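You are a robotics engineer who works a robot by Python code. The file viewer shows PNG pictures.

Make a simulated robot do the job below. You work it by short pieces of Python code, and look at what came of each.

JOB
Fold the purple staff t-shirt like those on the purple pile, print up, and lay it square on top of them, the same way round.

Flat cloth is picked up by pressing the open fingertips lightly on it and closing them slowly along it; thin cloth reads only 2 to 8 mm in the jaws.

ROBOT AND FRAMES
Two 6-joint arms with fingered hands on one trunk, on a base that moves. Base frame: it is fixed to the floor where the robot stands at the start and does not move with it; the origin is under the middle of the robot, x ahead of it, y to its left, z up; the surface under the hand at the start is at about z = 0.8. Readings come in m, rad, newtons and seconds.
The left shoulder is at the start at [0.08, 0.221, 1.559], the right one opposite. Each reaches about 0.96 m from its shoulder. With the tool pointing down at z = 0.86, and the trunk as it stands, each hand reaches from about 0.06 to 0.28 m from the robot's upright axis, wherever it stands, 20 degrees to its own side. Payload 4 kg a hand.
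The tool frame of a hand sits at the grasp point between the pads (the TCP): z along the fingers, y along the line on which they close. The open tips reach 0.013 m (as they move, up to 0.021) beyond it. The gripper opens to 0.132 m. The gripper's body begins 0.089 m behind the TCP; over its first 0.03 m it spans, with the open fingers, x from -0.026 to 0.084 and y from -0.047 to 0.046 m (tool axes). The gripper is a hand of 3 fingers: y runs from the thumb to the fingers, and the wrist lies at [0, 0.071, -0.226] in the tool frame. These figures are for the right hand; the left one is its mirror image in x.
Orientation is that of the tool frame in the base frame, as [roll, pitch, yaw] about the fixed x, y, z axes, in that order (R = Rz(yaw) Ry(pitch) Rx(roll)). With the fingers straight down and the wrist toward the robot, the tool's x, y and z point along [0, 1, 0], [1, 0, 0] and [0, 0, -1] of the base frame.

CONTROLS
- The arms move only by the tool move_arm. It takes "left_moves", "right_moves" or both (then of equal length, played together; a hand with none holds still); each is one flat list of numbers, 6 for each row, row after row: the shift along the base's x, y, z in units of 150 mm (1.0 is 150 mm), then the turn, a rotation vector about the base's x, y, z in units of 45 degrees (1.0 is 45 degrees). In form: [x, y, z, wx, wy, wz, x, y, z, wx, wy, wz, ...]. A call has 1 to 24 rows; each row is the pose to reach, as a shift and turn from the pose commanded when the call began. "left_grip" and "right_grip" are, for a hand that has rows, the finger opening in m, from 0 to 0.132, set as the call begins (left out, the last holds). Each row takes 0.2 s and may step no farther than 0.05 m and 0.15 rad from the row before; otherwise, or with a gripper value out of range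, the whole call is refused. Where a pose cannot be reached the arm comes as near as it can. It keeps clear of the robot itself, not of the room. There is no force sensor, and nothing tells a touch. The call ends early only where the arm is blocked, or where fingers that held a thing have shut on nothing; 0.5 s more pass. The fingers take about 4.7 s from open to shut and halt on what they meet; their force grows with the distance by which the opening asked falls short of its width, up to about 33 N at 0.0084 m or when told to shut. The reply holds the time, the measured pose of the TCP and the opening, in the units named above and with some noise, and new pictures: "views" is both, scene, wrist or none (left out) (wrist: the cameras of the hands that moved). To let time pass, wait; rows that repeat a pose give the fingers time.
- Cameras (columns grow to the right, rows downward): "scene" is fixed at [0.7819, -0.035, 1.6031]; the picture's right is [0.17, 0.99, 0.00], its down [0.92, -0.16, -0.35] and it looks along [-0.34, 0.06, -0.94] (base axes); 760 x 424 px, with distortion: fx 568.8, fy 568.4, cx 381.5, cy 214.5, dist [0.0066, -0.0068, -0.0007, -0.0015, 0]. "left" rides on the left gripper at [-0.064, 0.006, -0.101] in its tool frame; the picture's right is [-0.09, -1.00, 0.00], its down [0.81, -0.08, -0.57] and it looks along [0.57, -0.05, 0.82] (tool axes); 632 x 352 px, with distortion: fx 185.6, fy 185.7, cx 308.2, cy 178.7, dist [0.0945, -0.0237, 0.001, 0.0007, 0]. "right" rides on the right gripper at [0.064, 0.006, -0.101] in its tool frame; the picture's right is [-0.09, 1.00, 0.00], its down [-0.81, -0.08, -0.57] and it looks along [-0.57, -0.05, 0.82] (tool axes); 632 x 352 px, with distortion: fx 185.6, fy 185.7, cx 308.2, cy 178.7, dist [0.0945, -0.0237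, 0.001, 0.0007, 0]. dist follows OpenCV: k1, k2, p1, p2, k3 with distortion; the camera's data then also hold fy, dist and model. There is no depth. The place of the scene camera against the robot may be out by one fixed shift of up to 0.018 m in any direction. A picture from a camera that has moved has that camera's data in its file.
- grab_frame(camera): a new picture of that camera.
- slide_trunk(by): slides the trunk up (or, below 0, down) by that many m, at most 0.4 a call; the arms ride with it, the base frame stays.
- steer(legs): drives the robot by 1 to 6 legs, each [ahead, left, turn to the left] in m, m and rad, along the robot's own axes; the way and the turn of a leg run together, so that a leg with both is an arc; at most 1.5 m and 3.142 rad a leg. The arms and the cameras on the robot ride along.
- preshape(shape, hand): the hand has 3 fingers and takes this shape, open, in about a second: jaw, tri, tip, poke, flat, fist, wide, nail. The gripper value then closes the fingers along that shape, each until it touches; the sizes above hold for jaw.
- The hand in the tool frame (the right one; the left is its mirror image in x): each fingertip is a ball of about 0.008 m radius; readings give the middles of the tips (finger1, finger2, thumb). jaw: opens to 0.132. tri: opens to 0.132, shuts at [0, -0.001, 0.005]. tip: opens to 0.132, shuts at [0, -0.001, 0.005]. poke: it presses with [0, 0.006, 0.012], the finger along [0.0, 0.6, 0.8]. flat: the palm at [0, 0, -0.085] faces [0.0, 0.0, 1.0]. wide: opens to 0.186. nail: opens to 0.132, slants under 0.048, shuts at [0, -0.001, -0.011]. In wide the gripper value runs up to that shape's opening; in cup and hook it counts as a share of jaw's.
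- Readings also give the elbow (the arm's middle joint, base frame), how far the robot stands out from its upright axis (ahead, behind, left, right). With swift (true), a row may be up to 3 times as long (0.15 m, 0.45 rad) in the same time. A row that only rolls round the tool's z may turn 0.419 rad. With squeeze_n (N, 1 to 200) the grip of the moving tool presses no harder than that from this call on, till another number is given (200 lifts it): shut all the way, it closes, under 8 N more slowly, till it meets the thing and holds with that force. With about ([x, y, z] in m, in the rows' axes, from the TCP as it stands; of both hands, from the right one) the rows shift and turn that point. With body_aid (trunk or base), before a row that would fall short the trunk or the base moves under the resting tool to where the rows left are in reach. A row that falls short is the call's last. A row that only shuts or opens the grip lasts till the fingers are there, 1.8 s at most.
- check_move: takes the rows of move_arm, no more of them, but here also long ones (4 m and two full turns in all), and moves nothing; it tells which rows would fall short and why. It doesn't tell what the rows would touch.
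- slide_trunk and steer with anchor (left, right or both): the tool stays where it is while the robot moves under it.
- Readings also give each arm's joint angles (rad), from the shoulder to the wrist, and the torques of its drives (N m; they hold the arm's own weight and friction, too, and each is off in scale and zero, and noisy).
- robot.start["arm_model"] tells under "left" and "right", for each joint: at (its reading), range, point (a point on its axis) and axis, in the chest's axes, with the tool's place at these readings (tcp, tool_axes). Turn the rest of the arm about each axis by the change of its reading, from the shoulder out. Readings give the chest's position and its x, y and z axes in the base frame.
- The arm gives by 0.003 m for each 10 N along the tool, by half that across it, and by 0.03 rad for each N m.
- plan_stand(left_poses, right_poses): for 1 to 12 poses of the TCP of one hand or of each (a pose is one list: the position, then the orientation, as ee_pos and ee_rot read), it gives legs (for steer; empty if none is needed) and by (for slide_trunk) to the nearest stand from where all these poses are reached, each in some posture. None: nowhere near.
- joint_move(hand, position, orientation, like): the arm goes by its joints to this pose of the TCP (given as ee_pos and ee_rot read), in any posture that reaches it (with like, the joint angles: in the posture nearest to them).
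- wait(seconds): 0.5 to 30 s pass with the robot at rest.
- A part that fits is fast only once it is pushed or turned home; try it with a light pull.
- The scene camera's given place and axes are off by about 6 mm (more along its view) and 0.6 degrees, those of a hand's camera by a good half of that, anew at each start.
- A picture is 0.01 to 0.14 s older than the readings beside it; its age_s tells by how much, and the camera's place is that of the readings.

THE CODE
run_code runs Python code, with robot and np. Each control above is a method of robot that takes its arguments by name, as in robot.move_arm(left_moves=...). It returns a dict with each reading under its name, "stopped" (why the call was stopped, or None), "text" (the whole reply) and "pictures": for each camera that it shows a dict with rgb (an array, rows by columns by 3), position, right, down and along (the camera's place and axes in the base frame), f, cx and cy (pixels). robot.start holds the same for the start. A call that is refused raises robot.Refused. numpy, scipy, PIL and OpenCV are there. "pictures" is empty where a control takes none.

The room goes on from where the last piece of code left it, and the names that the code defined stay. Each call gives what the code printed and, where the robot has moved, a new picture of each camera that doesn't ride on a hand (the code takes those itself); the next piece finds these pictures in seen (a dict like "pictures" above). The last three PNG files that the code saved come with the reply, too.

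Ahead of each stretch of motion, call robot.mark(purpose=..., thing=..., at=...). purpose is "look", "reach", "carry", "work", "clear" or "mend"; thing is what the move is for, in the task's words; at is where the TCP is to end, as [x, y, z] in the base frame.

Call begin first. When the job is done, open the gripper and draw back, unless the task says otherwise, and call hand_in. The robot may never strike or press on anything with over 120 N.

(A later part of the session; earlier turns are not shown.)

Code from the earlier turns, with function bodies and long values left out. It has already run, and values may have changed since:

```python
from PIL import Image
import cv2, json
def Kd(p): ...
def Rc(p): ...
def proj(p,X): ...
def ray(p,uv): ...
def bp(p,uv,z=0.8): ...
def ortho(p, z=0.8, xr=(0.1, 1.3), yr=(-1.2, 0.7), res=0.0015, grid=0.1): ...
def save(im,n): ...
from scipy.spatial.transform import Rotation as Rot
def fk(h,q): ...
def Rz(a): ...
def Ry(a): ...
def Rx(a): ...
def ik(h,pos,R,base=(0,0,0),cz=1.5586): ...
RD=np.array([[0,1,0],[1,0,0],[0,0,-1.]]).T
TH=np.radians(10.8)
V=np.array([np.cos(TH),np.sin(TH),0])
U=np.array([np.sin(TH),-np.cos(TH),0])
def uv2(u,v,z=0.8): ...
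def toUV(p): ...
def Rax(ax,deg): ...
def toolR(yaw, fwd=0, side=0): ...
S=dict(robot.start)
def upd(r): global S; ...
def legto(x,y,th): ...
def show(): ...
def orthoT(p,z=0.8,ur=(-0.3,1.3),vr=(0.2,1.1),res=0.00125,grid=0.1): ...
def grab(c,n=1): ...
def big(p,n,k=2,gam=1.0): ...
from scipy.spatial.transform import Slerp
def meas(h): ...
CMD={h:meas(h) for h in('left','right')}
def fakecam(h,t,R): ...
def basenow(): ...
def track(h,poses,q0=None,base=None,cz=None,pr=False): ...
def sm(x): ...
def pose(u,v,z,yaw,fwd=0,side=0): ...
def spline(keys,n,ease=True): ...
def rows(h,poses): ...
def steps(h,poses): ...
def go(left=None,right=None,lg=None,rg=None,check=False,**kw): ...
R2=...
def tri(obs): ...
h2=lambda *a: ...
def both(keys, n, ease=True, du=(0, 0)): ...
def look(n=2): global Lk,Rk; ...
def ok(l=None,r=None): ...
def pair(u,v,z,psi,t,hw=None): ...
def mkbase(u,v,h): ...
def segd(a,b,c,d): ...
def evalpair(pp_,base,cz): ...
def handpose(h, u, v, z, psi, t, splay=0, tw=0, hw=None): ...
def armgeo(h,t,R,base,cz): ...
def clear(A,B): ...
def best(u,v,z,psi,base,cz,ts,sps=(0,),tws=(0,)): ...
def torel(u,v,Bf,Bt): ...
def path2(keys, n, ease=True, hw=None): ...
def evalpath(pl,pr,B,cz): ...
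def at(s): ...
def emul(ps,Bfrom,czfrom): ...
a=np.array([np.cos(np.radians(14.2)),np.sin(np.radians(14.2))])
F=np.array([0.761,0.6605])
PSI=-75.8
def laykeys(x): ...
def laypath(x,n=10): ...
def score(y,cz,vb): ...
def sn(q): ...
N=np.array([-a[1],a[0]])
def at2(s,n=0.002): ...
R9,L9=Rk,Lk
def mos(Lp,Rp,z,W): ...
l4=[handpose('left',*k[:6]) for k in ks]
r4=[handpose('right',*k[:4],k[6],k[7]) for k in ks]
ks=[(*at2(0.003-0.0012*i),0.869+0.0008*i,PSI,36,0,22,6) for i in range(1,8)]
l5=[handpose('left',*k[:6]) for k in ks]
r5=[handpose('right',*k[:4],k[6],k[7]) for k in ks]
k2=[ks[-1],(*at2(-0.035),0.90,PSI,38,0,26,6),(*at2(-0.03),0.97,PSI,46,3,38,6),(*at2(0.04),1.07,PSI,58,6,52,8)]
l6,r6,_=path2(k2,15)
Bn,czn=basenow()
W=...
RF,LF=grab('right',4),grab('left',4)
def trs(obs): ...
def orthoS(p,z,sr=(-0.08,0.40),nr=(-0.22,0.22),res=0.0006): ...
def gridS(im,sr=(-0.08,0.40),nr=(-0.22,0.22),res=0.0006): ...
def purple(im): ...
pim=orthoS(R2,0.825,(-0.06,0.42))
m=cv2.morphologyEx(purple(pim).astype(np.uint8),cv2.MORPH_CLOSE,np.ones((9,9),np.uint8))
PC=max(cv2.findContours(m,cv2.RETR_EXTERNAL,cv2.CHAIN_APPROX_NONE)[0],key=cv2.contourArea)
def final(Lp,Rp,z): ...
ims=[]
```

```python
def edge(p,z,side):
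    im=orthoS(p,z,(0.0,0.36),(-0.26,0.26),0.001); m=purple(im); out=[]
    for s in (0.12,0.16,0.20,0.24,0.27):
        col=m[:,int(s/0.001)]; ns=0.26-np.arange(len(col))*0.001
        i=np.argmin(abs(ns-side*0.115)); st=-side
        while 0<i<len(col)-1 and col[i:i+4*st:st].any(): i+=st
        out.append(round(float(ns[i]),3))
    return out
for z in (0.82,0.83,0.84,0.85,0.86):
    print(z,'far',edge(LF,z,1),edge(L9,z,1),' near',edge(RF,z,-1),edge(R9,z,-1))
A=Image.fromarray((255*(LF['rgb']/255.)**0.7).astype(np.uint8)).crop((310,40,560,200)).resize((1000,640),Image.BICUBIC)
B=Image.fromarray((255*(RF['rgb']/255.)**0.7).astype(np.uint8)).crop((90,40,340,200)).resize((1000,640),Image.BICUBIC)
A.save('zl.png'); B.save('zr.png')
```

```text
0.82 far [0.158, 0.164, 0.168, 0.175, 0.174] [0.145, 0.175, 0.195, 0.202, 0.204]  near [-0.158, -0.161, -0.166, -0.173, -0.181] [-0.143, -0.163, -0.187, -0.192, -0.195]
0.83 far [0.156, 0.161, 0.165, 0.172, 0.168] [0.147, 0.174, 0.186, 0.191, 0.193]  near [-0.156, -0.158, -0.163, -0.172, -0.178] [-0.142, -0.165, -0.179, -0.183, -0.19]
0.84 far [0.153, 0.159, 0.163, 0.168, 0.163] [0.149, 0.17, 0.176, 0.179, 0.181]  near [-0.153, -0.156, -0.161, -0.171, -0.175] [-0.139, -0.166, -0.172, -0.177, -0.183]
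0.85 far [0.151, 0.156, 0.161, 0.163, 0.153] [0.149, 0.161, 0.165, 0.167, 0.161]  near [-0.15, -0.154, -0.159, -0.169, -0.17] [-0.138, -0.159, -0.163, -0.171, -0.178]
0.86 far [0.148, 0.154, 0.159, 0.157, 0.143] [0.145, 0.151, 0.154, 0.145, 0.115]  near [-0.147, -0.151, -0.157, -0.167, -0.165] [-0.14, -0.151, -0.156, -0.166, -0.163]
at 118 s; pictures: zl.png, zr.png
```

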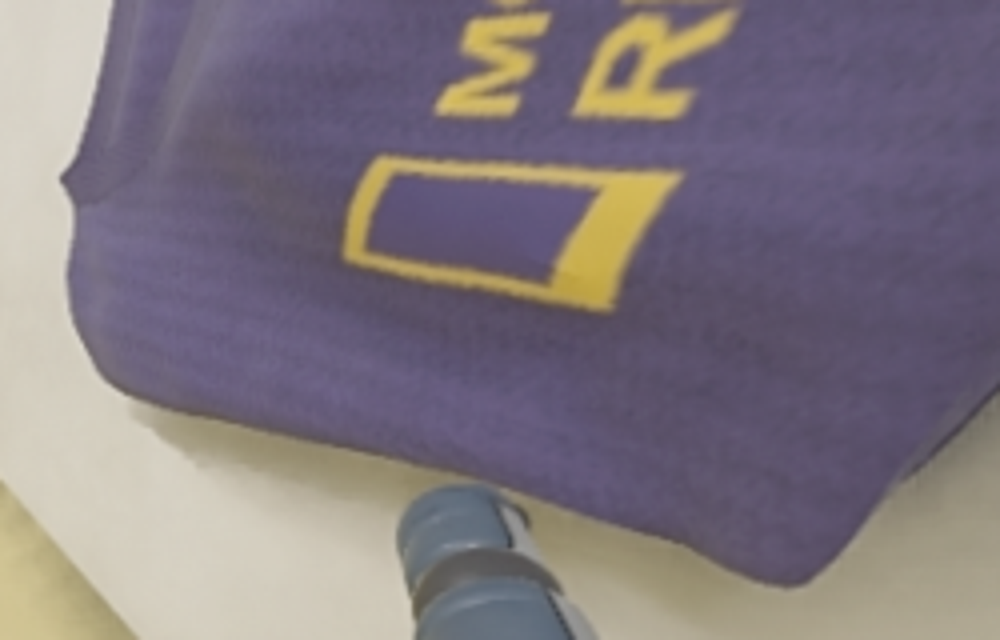

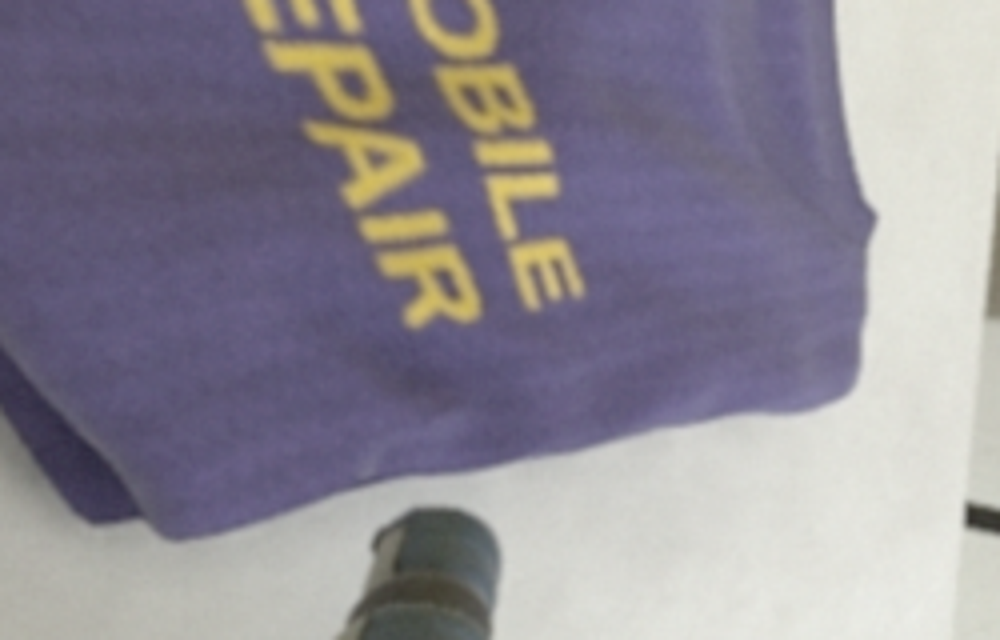

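```python
def tuckR(t,yaw=-180): return Rz(TH+np.radians(14.2))@Ry(-np.radians(t))@Rz(np.radians(yaw))@RD
def P3(s,n,z): q=F+s*a+n*N; return uv2(q[0],q[1],z)
TIP=np.array([0,0.033,0.005])
def tipose(s,n,z,t=36): R=tuckR(t); return P3(s,n,z)-R@TIP,R
t1,R1_=tipose(0.255,-0.21,0.846); t0,R0c=CMD['right']
sl=Slerp([0,1],Rot.from_matrix([R0c,R1_])); n=17
x=np.arange(1,n+1)/n; x=0.65*x+0.35*sm(x)
mid=0.5*(t0+t1)+np.array([0,0,0.06])-0.04*(P3(0,1,0)-P3(0,0,0))
pr=[((1-f)**2*t0+2*f*(1-f)*mid+f*f*t1,sl(min(1,f*1.05)).as_matrix()) for f in x]
m,j,q=track('right',pr); print(m.round(2),j.max(),q,steps('right',pr))
for t,R in pr[-6:]:
    print([np.r_[sn(toUV(t+R@f))[0],(t+R@f)[2]].round(3).tolist() for f in (np.array([0,0.04,0.005]),np.array([0,-0.04,0.005]))])
tk=[tipose(0.255,nn,zz) for nn,zz in ((-0.18,0.843),(-0.14,0.849),(-0.118,0.851))]
print(track('right',tk,q)[0])
print(go(right=pr+tk,check=True)['text'][:300])
if ok(None,pr):
    robot.mark(purpose='mend',thing='folded purple staff t-shirt, tuck in the near shoulder edge',at=tk[-1][0].tolist())
    go(right=pr,rg=0.05); show(); RT=grab('right',4); big(RT,'r.png',gam=0.7)
```

```text
[0.21 0.23 0.26 0.29 0.34 0.41 0.48 0.57 0.67 0.78 0.88 0.99 1.02 1.07 1.13 1.17 1.1 ] 0.14171221596200656 [-0.216  0.333  0.     1.13   1.321 -0.684  1.698] (np.float64(0.021750534420042583), 0.15182779026803422)
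[[0.214, -0.213, 0.928], [0.184, -0.144, 0.954]]
[[0.223, -0.215, 0.908], [0.201, -0.146, 0.941]]
[[0.231, -0.216, 0.889], [0.217, -0.148, 0.928]]
[[0.239, -0.216, 0.871], [0.233, -0.149, 0.915]]
[[0.246, -0.215, 0.855], [0.246, -0.151, 0.902]]
[[0.255, -0.216, 0.842], [0.255, -0.151, 0.889]]
[0.96  0.779 0.636]
every row is in reach
right fingertips at the last pose, as now bent (base frame): [[0.767, -0.929, 0.827], [0.757, -0.908, 0.827], [0.871, -0.868, 0.915]]
Traceback (most recent call last):
  File "code55", line 19, in <module>
    go(right=pr,rg=0.05); show(); RT=grab('right',4); big(RT,'r.png',gam=0.7)
    ~~^^^^^^^^^^^^^^^^^^
  File "code7", line 51, in go
    r=upd(robot.move_arm(**a,**kw))
          ~~~~~~~~~~~~~~^^^^^^^^^^
Refused: row 9 steps farther than a row can; nothing moved
at 118 s; pictures: scene
```

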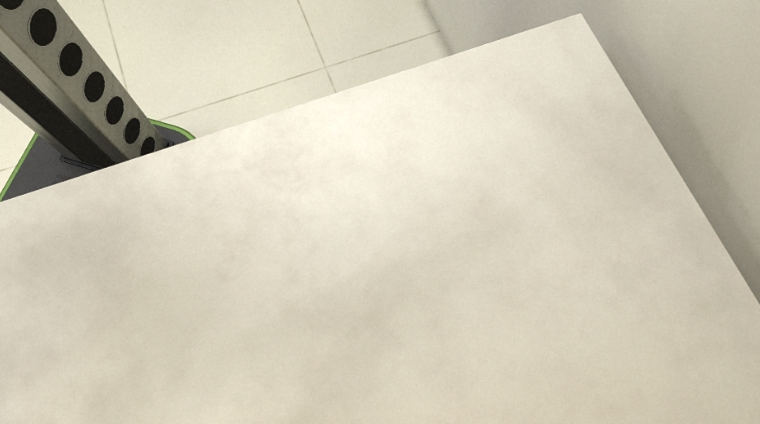

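```python
n=19; x=np.arange(1,n+1)/n; x=0.65*x+0.35*sm(x)
pr=[((1-f)**2*t0+2*f*(1-f)*mid+f*f*t1,sl(min(1,f*1.05)).as_matrix()) for f in x]
print(steps('right',pr))
if ok(None,pr):
    go(right=pr,rg=0.05); show(); RT=grab('right',4); big(RT,'r.png',gam=0.7)
    print(S['right_fingertips'])
```

```text
(np.float64(0.019467620506746216), 0.13585988766262974)
right err mm [-0.1 -0.1  0.3] rad 0.009 w 0.0497
left uvz [0.773 0.776] 1.0701 rot [2.128, 0.057, 0.348] w 0.1313 q [0.524, 0.649, 0.0, 1.335, 0.34, -1.923, -1.145] tq [0.44, 15.82, 0.47, 6.15, 0.53, -0.05, 0.08]
right uvz [1.054 0.542] 0.8697 rot [-2.522, 0.001, -1.135] w 0.0497 q [-0.222, 0.323, 0.0, 1.162, 1.279, -0.686, 1.744] tq [0.4, 16.05, -0.75, 7.17, 0.46, 0.12, -0.02]
base uv [ 0.668 -0.02 ] hd -37.3 chest [0.1101, -0.662, 1.4245] t 122.4
[[0.0121, 0.0333, 0.0045], [-0.0122, 0.0331, 0.0049], [-0.0002, -0.0343, 0.0044]]
at 122 s; pictures: scene, r.png
```

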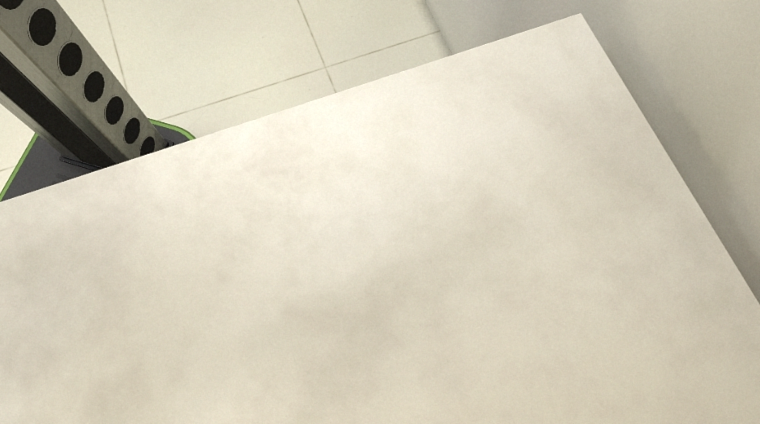

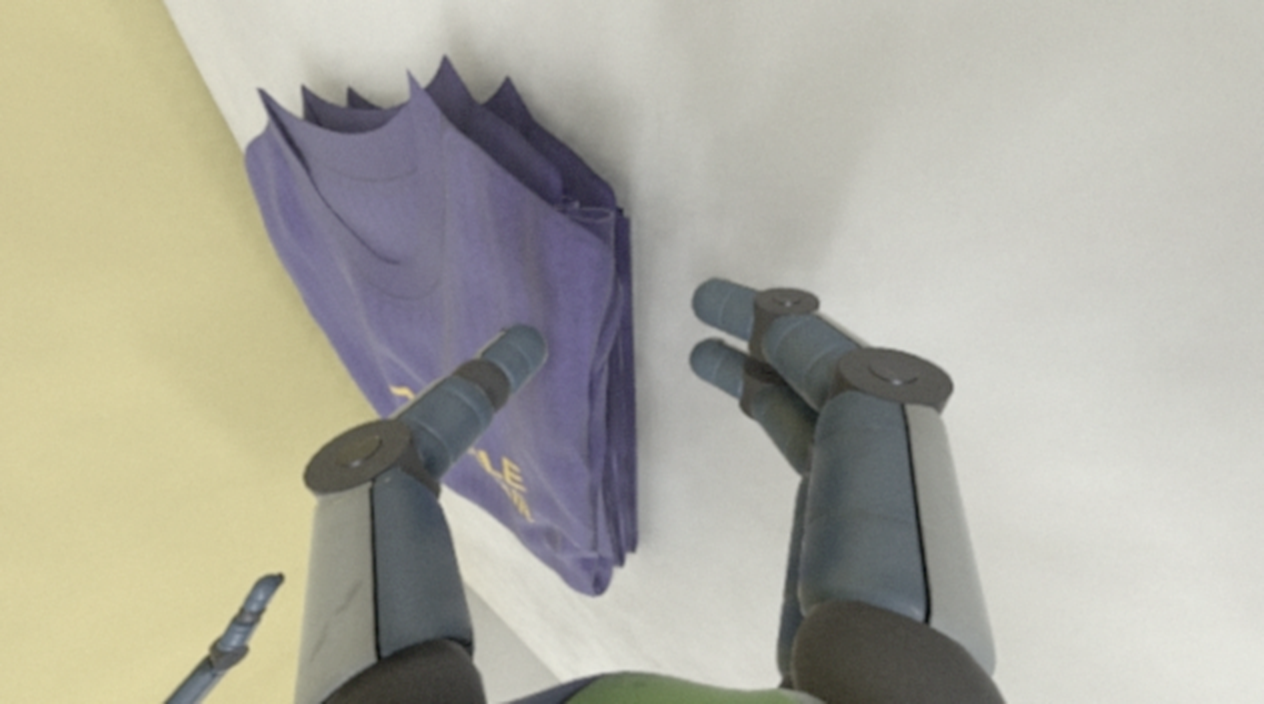

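```python
Image.fromarray((255*(RT['rgb']/255.)**0.6).astype(np.uint8)).crop((190,20,350,310)).resize((800,1450),Image.BICUBIC).save('z.png')
print('cam',sn(toUV(np.array(RT['position']))),RT['position'][2])
print('my near collar tip',trs([(RT,h2(408,70)),(RF,h2(619,187))]))
print('my far collar tip',trs([(RT,h2(259,88)),(LF,h2(650,169)),(RF,h2(607,6))]))
for name,px in (('pile top near tip',(445,54)),('pile top far tip',(303,85)),('pile low near tip',(508,76)),('chest edge',(612,262)),('chest edge2',(596,345)),('chest edge3',(587,400)),('hem corner',(612,213)),('pile low edge',(633,300))):
    print(name,[np.r_[sn(toUV(bp(RT,[h2(*px)],z)))[0],z].round(3).tolist() for z in (0.805,0.817,0.83,0.84,0.85,0.86)])
print(sn(np.array([[1.121,0.675],[1.104,0.607]])))
```

```text
cam [[ 0.32 -0.25]] 0.9486
my near collar tip (array([ 0.331, -0.079,  0.843]), [[0.1, 0.0], [0.0, -0.0]])
my far collar tip (array([0.333, 0.073, 0.842]), [[1.0, -0.0], [-0.5, -1.0], [-0.5, -1.6]])
pile top near tip [[0.338, -0.05, 0.805], [0.337, -0.067, 0.817], [0.335, -0.085, 0.83], [0.334, -0.099, 0.84], [0.333, -0.113, 0.85], [0.331, -0.127, 0.86]]
pile top far tip [[0.336, 0.113, 0.805], [0.334, 0.083, 0.817], [0.333, 0.05, 0.83], [0.332, 0.025, 0.84], [0.331, -0.001, 0.85], [0.33, -0.026, 0.86]]
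pile low near tip [[0.328, -0.09, 0.805], [0.327, -0.103, 0.817], [0.326, -0.118, 0.83], [0.326, -0.129, 0.84], [0.325, -0.14, 0.85], [0.325, -0.151, 0.86]]
chest edge [[0.251, -0.137, 0.805], [0.257, -0.147, 0.817], [0.263, -0.157, 0.83], [0.268, -0.165, 0.84], [0.273, -0.173, 0.85], [0.278, -0.18, 0.86]]
chest edge2 [[0.195, -0.118, 0.805], [0.206, -0.129, 0.817], [0.217, -0.141, 0.83], [0.226, -0.15, 0.84], [0.234, -0.159, 0.85], [0.243, -0.169, 0.86]]
chest edge3 [[0.142, -0.101, 0.805], [0.157, -0.113, 0.817], [0.173, -0.127, 0.83], [0.185, -0.137, 0.84], [0.198, -0.148, 0.85], [0.21, -0.158, 0.86]]
hem corner [[0.275, -0.14, 0.805], [0.279, -0.149, 0.817], [0.283, -0.159, 0.83], [0.286, -0.167, 0.84], [0.289, -0.175, 0.85], [0.292, -0.182, 0.86]]
pile low edge [[0.233, -0.148, 0.805], [0.24, -0.157, 0.817], [0.248, -0.166, 0.83], [0.254, -0.173, 0.84], [0.26, -0.18, 0.85], [0.266, -0.187, 0.86]]
[[ 0.353 -0.074]
 [ 0.319 -0.136]]
at 122 s; pictures: z.png
```

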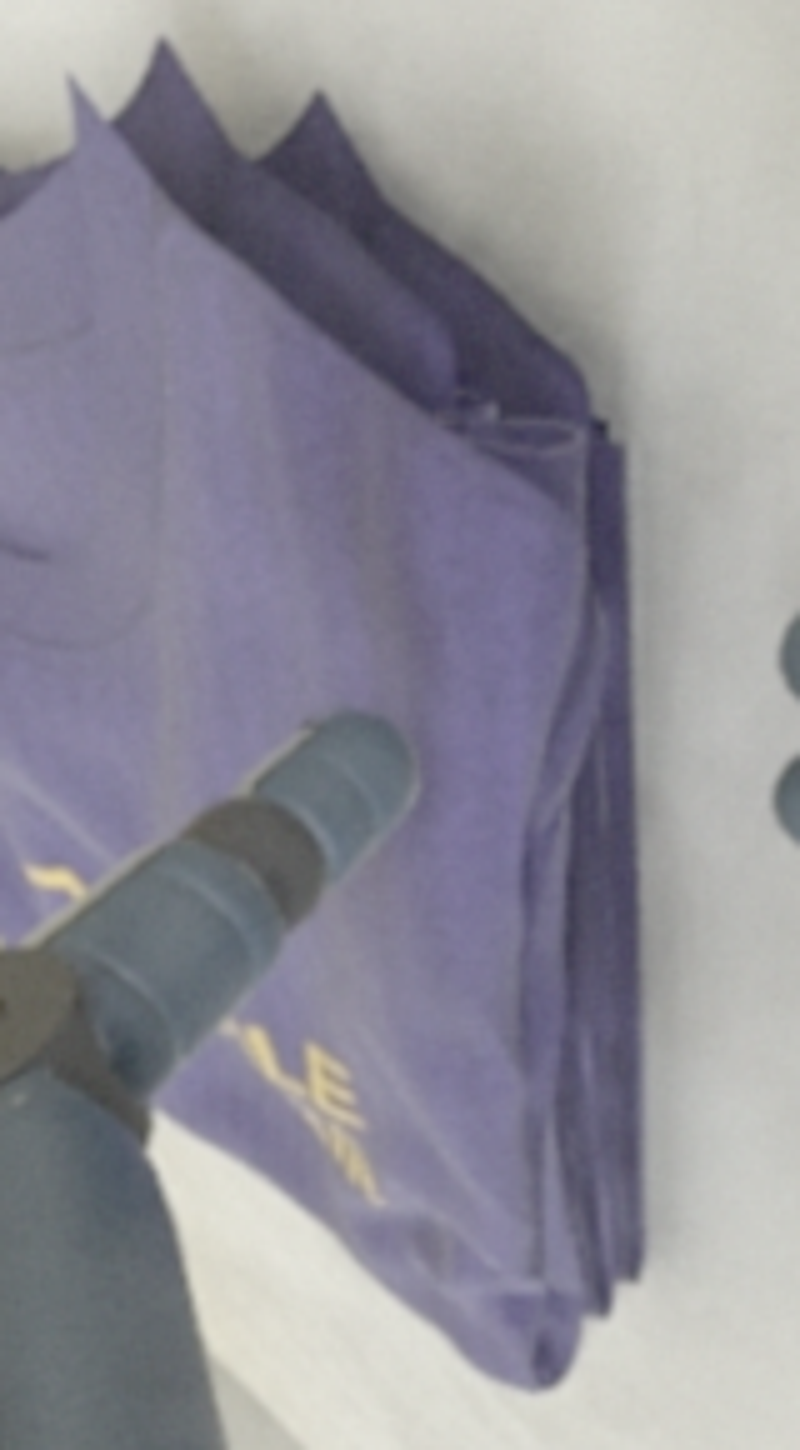

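```python
for h in ('right',): CMD[h]=(meas(h)[0],CMD[h][1])
ns=[-0.200,-0.187,-0.174,-0.161,-0.148,-0.137,-0.127,-0.120,-0.117]; zs=[0.849,0.852,0.853,0.853,0.853,0.852,0.852,0.852,0.852]
tk=[tipose(0.252,nn,zz) for nn,zz in zip(ns,zs)]
if ok(None,tk):
    go(right=tk); show(); RT2=grab('right',3); big(RT2,'r.png',gam=0.7)
```

```text
right err mm [ 0.6 -0.1 -0.2] rad 0.011 w 0.0503
left uvz [0.773 0.776] 1.0703 rot [2.129, 0.057, 0.349] w 0.1313 q [0.524, 0.649, 0.0, 1.337, 0.34, -1.925, -1.145] tq [0.46, 15.71, 0.27, 6.56, 0.55, -0.04, 0.04]
right uvz [1.028 0.632] 0.8752 rot [-2.524, 0.0, -1.135] w 0.0503 q [-0.33, 0.6, 0.0, 0.735, 1.47, -0.553, 1.529] tq [-0.27, 19.73, -0.73, 6.71, 0.41, -0.28, 0.12]
base uv [ 0.668 -0.02 ] hd -37.3 chest [0.1101, -0.6621, 1.4245] t 124.6
at 125 s; pictures: scene, r.png
```

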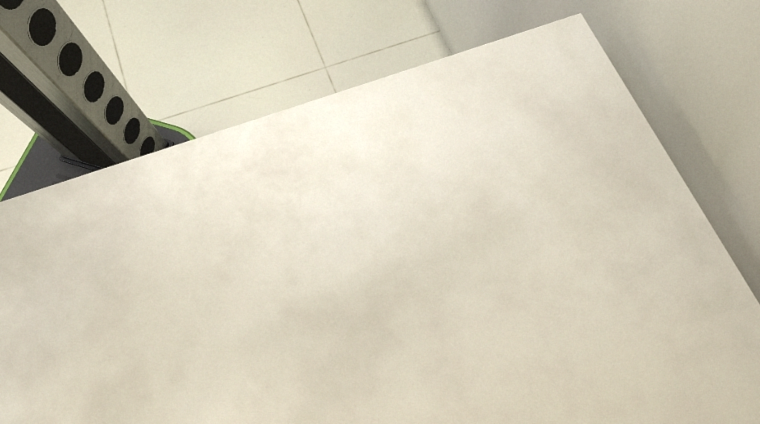

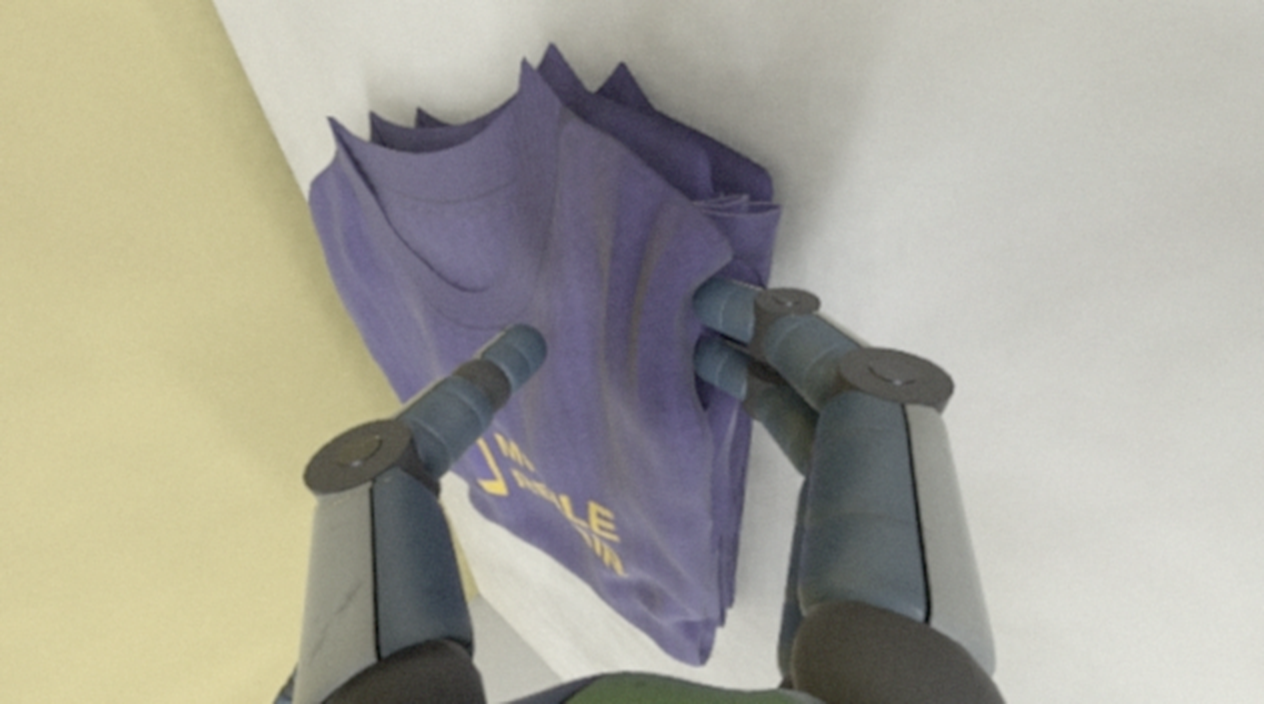

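```python
print('hem corner',trs([(RT,h2(613,211)),(RT2,h2(780,207))]))
print('pile top near tip',trs([(RT,h2(445,54)),(RT2,h2(552,42))]),'low',trs([(RT,h2(508,76)),(RT2,h2(623,61))]))
LT=grab('left',3); big(LT,'l.png',gam=0.8)
ns=[-0.121,-0.130,-0.143,-0.158,-0.173,-0.186,-0.195]; zs=[0.852,0.853,0.854,0.854,0.853,0.851,0.849]
tk=[tipose(0.252,nn,zz) for nn,zz in zip(ns,zs)]
if ok(None,tk):
    go(right=tk); RT3=grab('right',3); big(RT3,'r.png',gam=0.7)
```

```text
hem corner (array([ 0.264, -0.107,  0.761]), [[-0.0, -1.3], [-0.3, 1.7]])
pile top near tip (array([0.343, 0.037, 0.742]), [[1.0, 3.1], [-0.7, -3.9]]) low (array([0.33 , 0.003, 0.722]), [[0.4, 1.7], [-0.2, -2.2]])
right err mm [ 0.1  0.5 -0.3] rad 0.009 w 0.0498
at 126 s; pictures: scene, l.png, r.png
```

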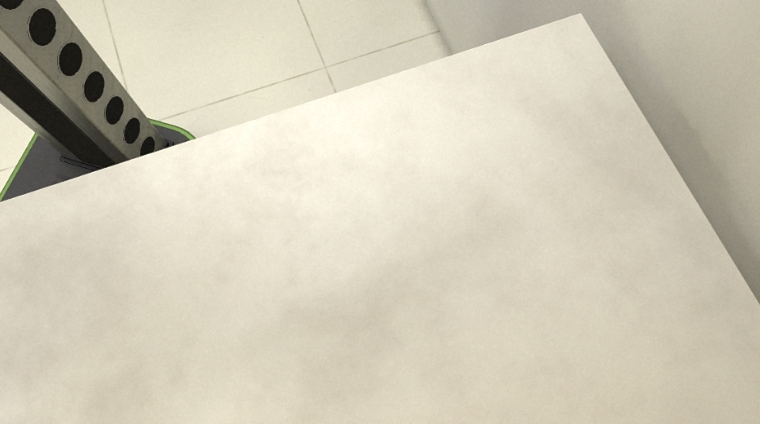

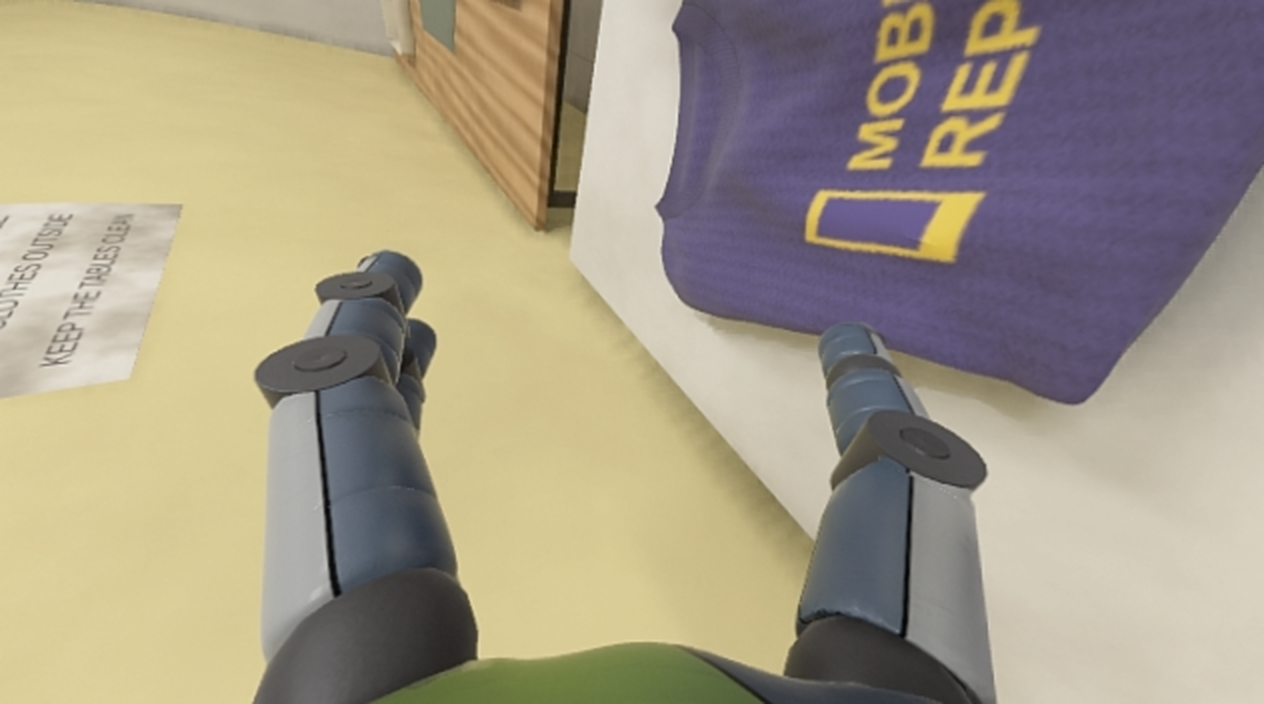

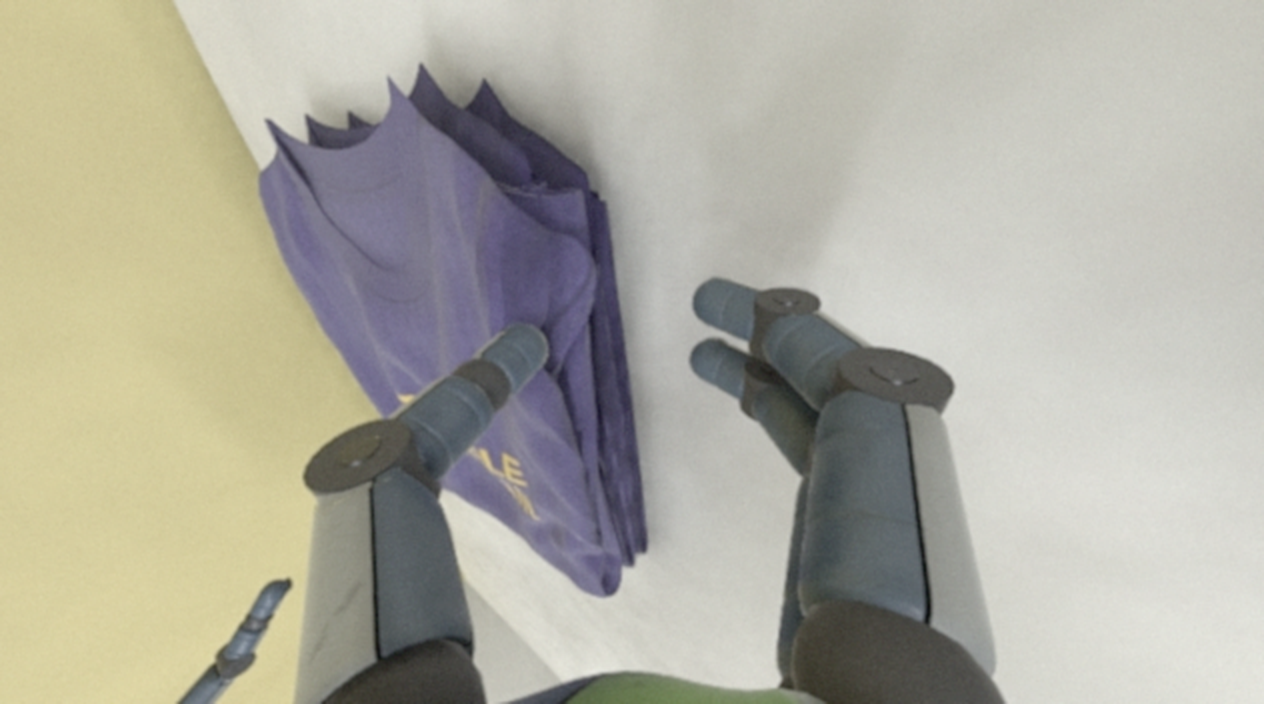

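```python
LT3=grab('left',4)
def B_(p,px,z): return sn(toUV(bp(p,[h2(*px)],z)))[0]
print('pile top near tip: before',B_(RT,(445,54),0.823),'now',B_(RT3,(421,63),0.823), trs([(RT2,h2(552,42)),(RT3,h2(421,63))]))
print('pile top far tip: before',B_(RT,(303,85),0.821),'now',B_(RT3,(307,114),0.821))
print('pile low near tip: before',B_(RT,(508,76),0.807),'now',B_(RT3,(485,78),0.807))
print('pile low fold corner: before',B_(RT,(636,549),0.805),'now',B_(RT3,(647,549),0.805))
print('phone corner: before',B_(LF,(927,236),0.845),'now',B_(LT3,(953,262),0.845))
print('far fold corner: before',B_(LF,(1017,373),0.845),'now',B_(LT3,(1075,404),0.845))
print('far collar tip: before',B_(LF,(650,169),0.842),'now',B_(LT3,(656,207),0.842))
print('hem corner',trs([(RT2,h2(780,207)),(RT3,h2(584,190))]))
A=gridS(orthoS(LF,0.845));B=gridS(orthoS(LT3,0.845)); save(np.hstack([A,B]),'o.png')
Image.fromarray((255*(RT3['rgb']/255.)**0.6).astype(np.uint8)).crop((190,20,350,310)).resize((800,1450),Image.BICUBIC).save('z.png')
```

```text
pile top near tip: before [ 0.336 -0.076] now [ 0.331 -0.038] (array([ 0.331, -0.036,  0.822]), [[-0.1, -0.2], [0.0, 0.1]])
pile top far tip: before [0.334 0.073] now [0.317 0.109]
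pile low near tip: before [ 0.327 -0.092] now [ 0.324 -0.059]
pile low fold corner: before [-0.029 -0.13 ] now [-0.025 -0.126]
phone corner: before [0.052 0.089] now [0.034 0.1  ]
far fold corner: before [-0.014  0.146] now [-0.038  0.151]
far collar tip: before [0.332 0.075] now [0.312 0.111]
hem corner (array([ 0.284, -0.123,  0.824]), [[0.5, -2.1], [-0.1, 1.6]])
at 126 s; pictures: o.png, z.png
```

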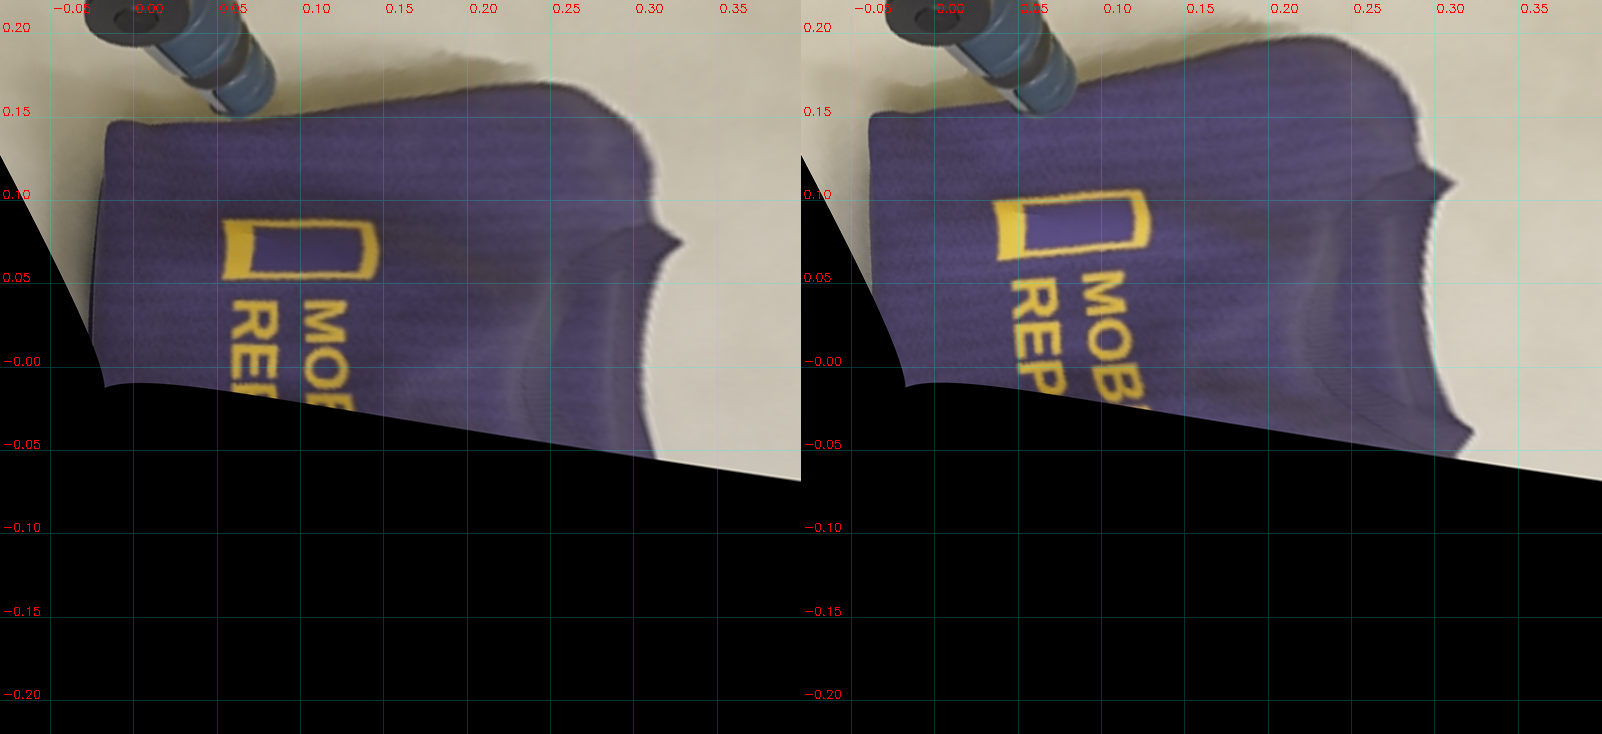

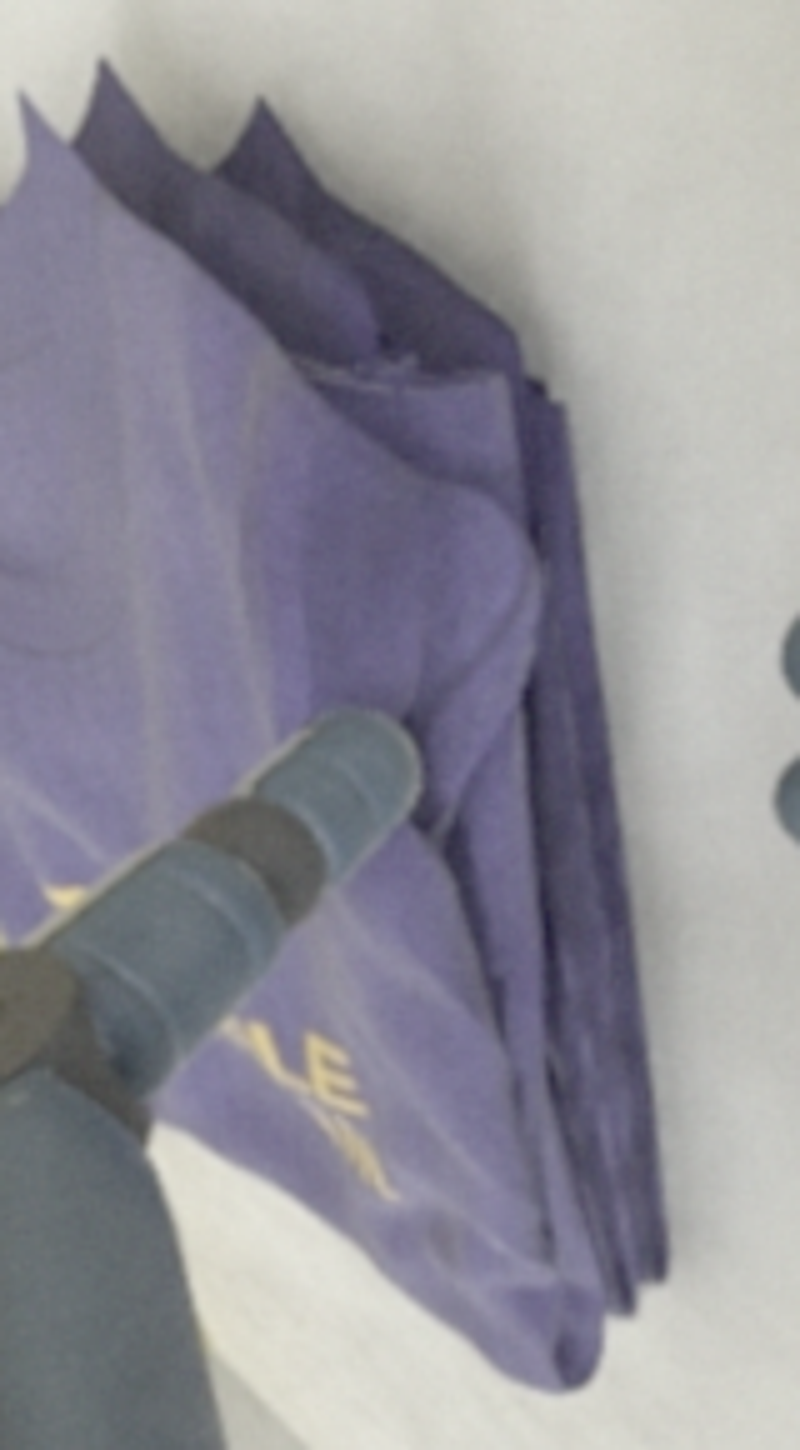

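```python
src=np.array([[0.336,-0.076],[0.334,0.073],[0.052,0.089],[-0.014,0.146],[0.332,0.075],[-0.029,-0.13]])
dst=np.array([[0.331,-0.038],[0.317,0.109],[0.034,0.1],[-0.038,0.151],[0.312,0.111],[-0.025,-0.126]])
def rigid(src,dst):
    a_,b_=src-src.mean(0),dst-dst.mean(0); th=np.arctan2((a_[:,0]*b_[:,1]-a_[:,1]*b_[:,0]).sum(),(a_*b_).sum())
    M=Rz(th)[:2,:2]; return th,M,dst.mean(0)-M@src.mean(0)
th_,M_,T_=rigid(src,dst); print(np.degrees(th_),T_,(src@M_.T+T_-dst).round(3).tolist())
back=lambda q:(np.atleast_2d(q)-T_)@M_
c0=np.array([0.16,0]); print('centre moved',M_@(c0-[0.017,0])+T_-c0)
for name,px in (('chest corner',(597,275)),('chest corner top',(575,240)),('chest mid',(560,365)),('chest 3',(585,440)),('hem corner',(584,190)),('hem edge',(597,400))):
    print(name,[np.r_[back(B_(RT3,px,z))[0],z].round(3).tolist() for z in (0.825,0.835,0.845,0.855)])
print('pushed chest corner',[np.r_[back(B_(RT2,(731,252),z))[0],z].round(3).tolist() for z in (0.835,0.845,0.855,0.865)])
```

```text
5.311953893676326 [-0.01   0.006] [[0.001, -0.0], [-0.001, 0.001], [-0.0, -0.0], [0.001, -0.001], [0.002, 0.001], [-0.002, 0.0]]
centre moved [-0.027  0.019]
chest corner [[0.245, -0.156, 0.825], [0.25, -0.165, 0.835], [0.254, -0.174, 0.845], [0.259, -0.183, 0.855]]
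chest corner top [[0.261, -0.146, 0.825], [0.265, -0.156, 0.835], [0.268, -0.166, 0.845], [0.271, -0.176, 0.855]]
chest mid [[0.182, -0.109, 0.825], [0.192, -0.122, 0.835], [0.201, -0.135, 0.845], [0.211, -0.148, 0.855]]
chest 3 [[0.118, -0.112, 0.825], [0.133, -0.125, 0.835], [0.148, -0.137, 0.845], [0.162, -0.15, 0.855]]
hem corner [[0.282, -0.158, 0.825], [0.283, -0.167, 0.835], [0.285, -0.176, 0.845], [0.287, -0.185, 0.855]]
hem edge [[0.162, -0.135, 0.825], [0.174, -0.145, 0.835], [0.185, -0.156, 0.845], [0.196, -0.167, 0.855]]
pushed chest corner [[0.268, -0.145, 0.835], [0.272, -0.149, 0.845], [0.276, -0.153, 0.855], [0.279, -0.157, 0.865]]
at 126 s; pictures: none, as the robot has not moved
```

```python
def tip2(s,n,z,t=36):
    q=M_@np.array([s,n])+T_; R=Rz(th_)@tuckR(t); return P3(q[0],q[1],z)-R@TIP,R
cur=back(np.array([0.252,-0.195]))[0]; print(cur)
pts=[(0.25,-0.212,0.848),(0.262,-0.200,0.847),(0.266,-0.186,0.847),(0.266,-0.173,0.848),(0.266,-0.161,0.852),(0.266,-0.149,0.857),(0.266,-0.137,0.8585),(0.266,-0.126,0.8585),(0.266,-0.118,0.8585),(0.266,-0.114,0.8585)]
tk=[tip2(*p) for p in pts]; print(steps('right',tk),track('right',tk)[0].round(2))
if ok(None,tk):
    robot.mark(purpose='mend',thing='folded purple staff t-shirt, tuck in the near shoulder corner',at=tk[-1][0].tolist())
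    go(right=tk); show(); RT4=grab('right',3); big(RT4,'r.png',gam=0.7); LT4=grab('left',3); big(LT4,'l.png',gam=0.8)
```

```text
[ 0.242 -0.225]
(np.float64(0.017000000000000095), 0.09271108515878473) [ 0.92  0.8   0.7   0.62  0.55  0.48  0.3  -0.06 -0.11 -0.14]
right hand would fall short: row 8, 9, 10 (row 8: the arm is stretched; short by 0.004 m and 0.0 rad; the last pose is in reach with the trunk moved by -0.15 m; with body_aid the robot looks for a place from which the rows are in reach)
right fingertips at the last pose, as now bent (base frame): [[0.835, -0.91, 0.858], [0.823, -0.889, 0.858], [0.875, -0.872, 0.898]]
at 126 s; pictures: scene
```

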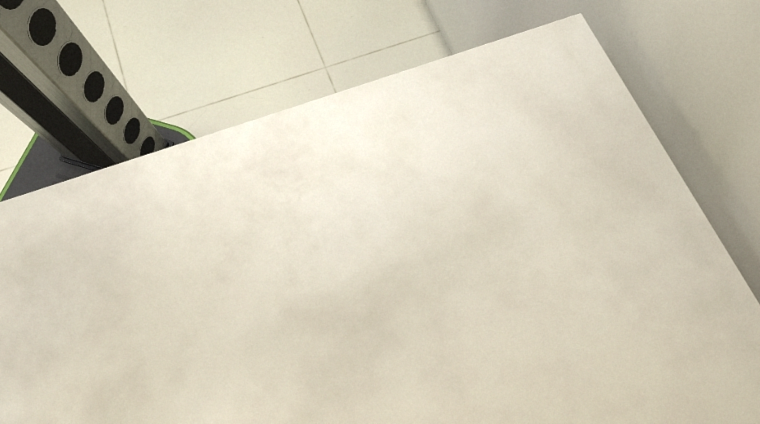

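```python
robot.mark(purpose='mend',thing='folded purple staff t-shirt, tuck in the near shoulder corner',at=tk[-1][0].tolist())
upd(robot.slide_trunk(by=-0.05,anchor='right')); show()
for h in CMD: CMD[h]=meas(h)
LT3b=grab('left',3)
print(steps('right',tk),track('right',tk)[0].round(2))
if ok(None,tk):
    go(right=tk); show(); RT4=grab('right',3); big(RT4,'r.png',gam=0.7); LT4=grab('left',3)
    save(np.hstack([gridS(orthoS(LT3b,0.845)),gridS(orthoS(LT4,0.845))]),'o.png')
```

```text
left uvz [0.773 0.776] 1.0208 rot [2.128, 0.057, 0.348] w 0.1313 q [0.524, 0.649, 0.0, 1.337, 0.34, -1.923, -1.145] tq [0.67, 15.37, 0.38, 6.45, 0.51, 0.04, 0.04]
right uvz [1.047 0.557] 0.873 rot [-2.522, 0.0, -1.136] w 0.0498 q [-0.246, 0.333, 0.0, 1.3, 1.105, -0.719, 1.97] tq [1.09, 16.33, -0.77, 7.49, 0.54, 0.21, -0.05]
base uv [ 0.668 -0.02 ] hd -37.3 chest [0.1101, -0.662, 1.3754] t 127.8
(np.float64(0.017000000000000095), 0.09464985485156885) [1.12 1.02 0.95 0.89 0.84 0.8  0.73 0.65 0.58 0.55]
right err mm [ 0.3 -0.1 -1.2] rad 0.003 w 0.0501
left uvz [0.773 0.776] 1.0203 rot [2.128, 0.057, 0.348] w 0.1313 q [0.524, 0.648, 0.0, 1.339, 0.34, -1.923, -1.145] tq [0.51, 15.7, 0.47, 6.03, 0.54, -0.03, 0.05]
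right uvz [1.031 0.668] 0.8807 rot [-2.513, 0.003, -1.04] w 0.0501 q [-0.318, 0.744, 0.0, 0.639, 1.421, -0.663, 1.573] tq [1.09, 21.58, -0.75, 7.25, 0.48, -0.12, -0.03]
base uv [ 0.668 -0.02 ] hd -37.3 chest [0.1105, -0.6619, 1.3756] t 130.7
at 131 s; pictures: scene, r.png, o.png
```

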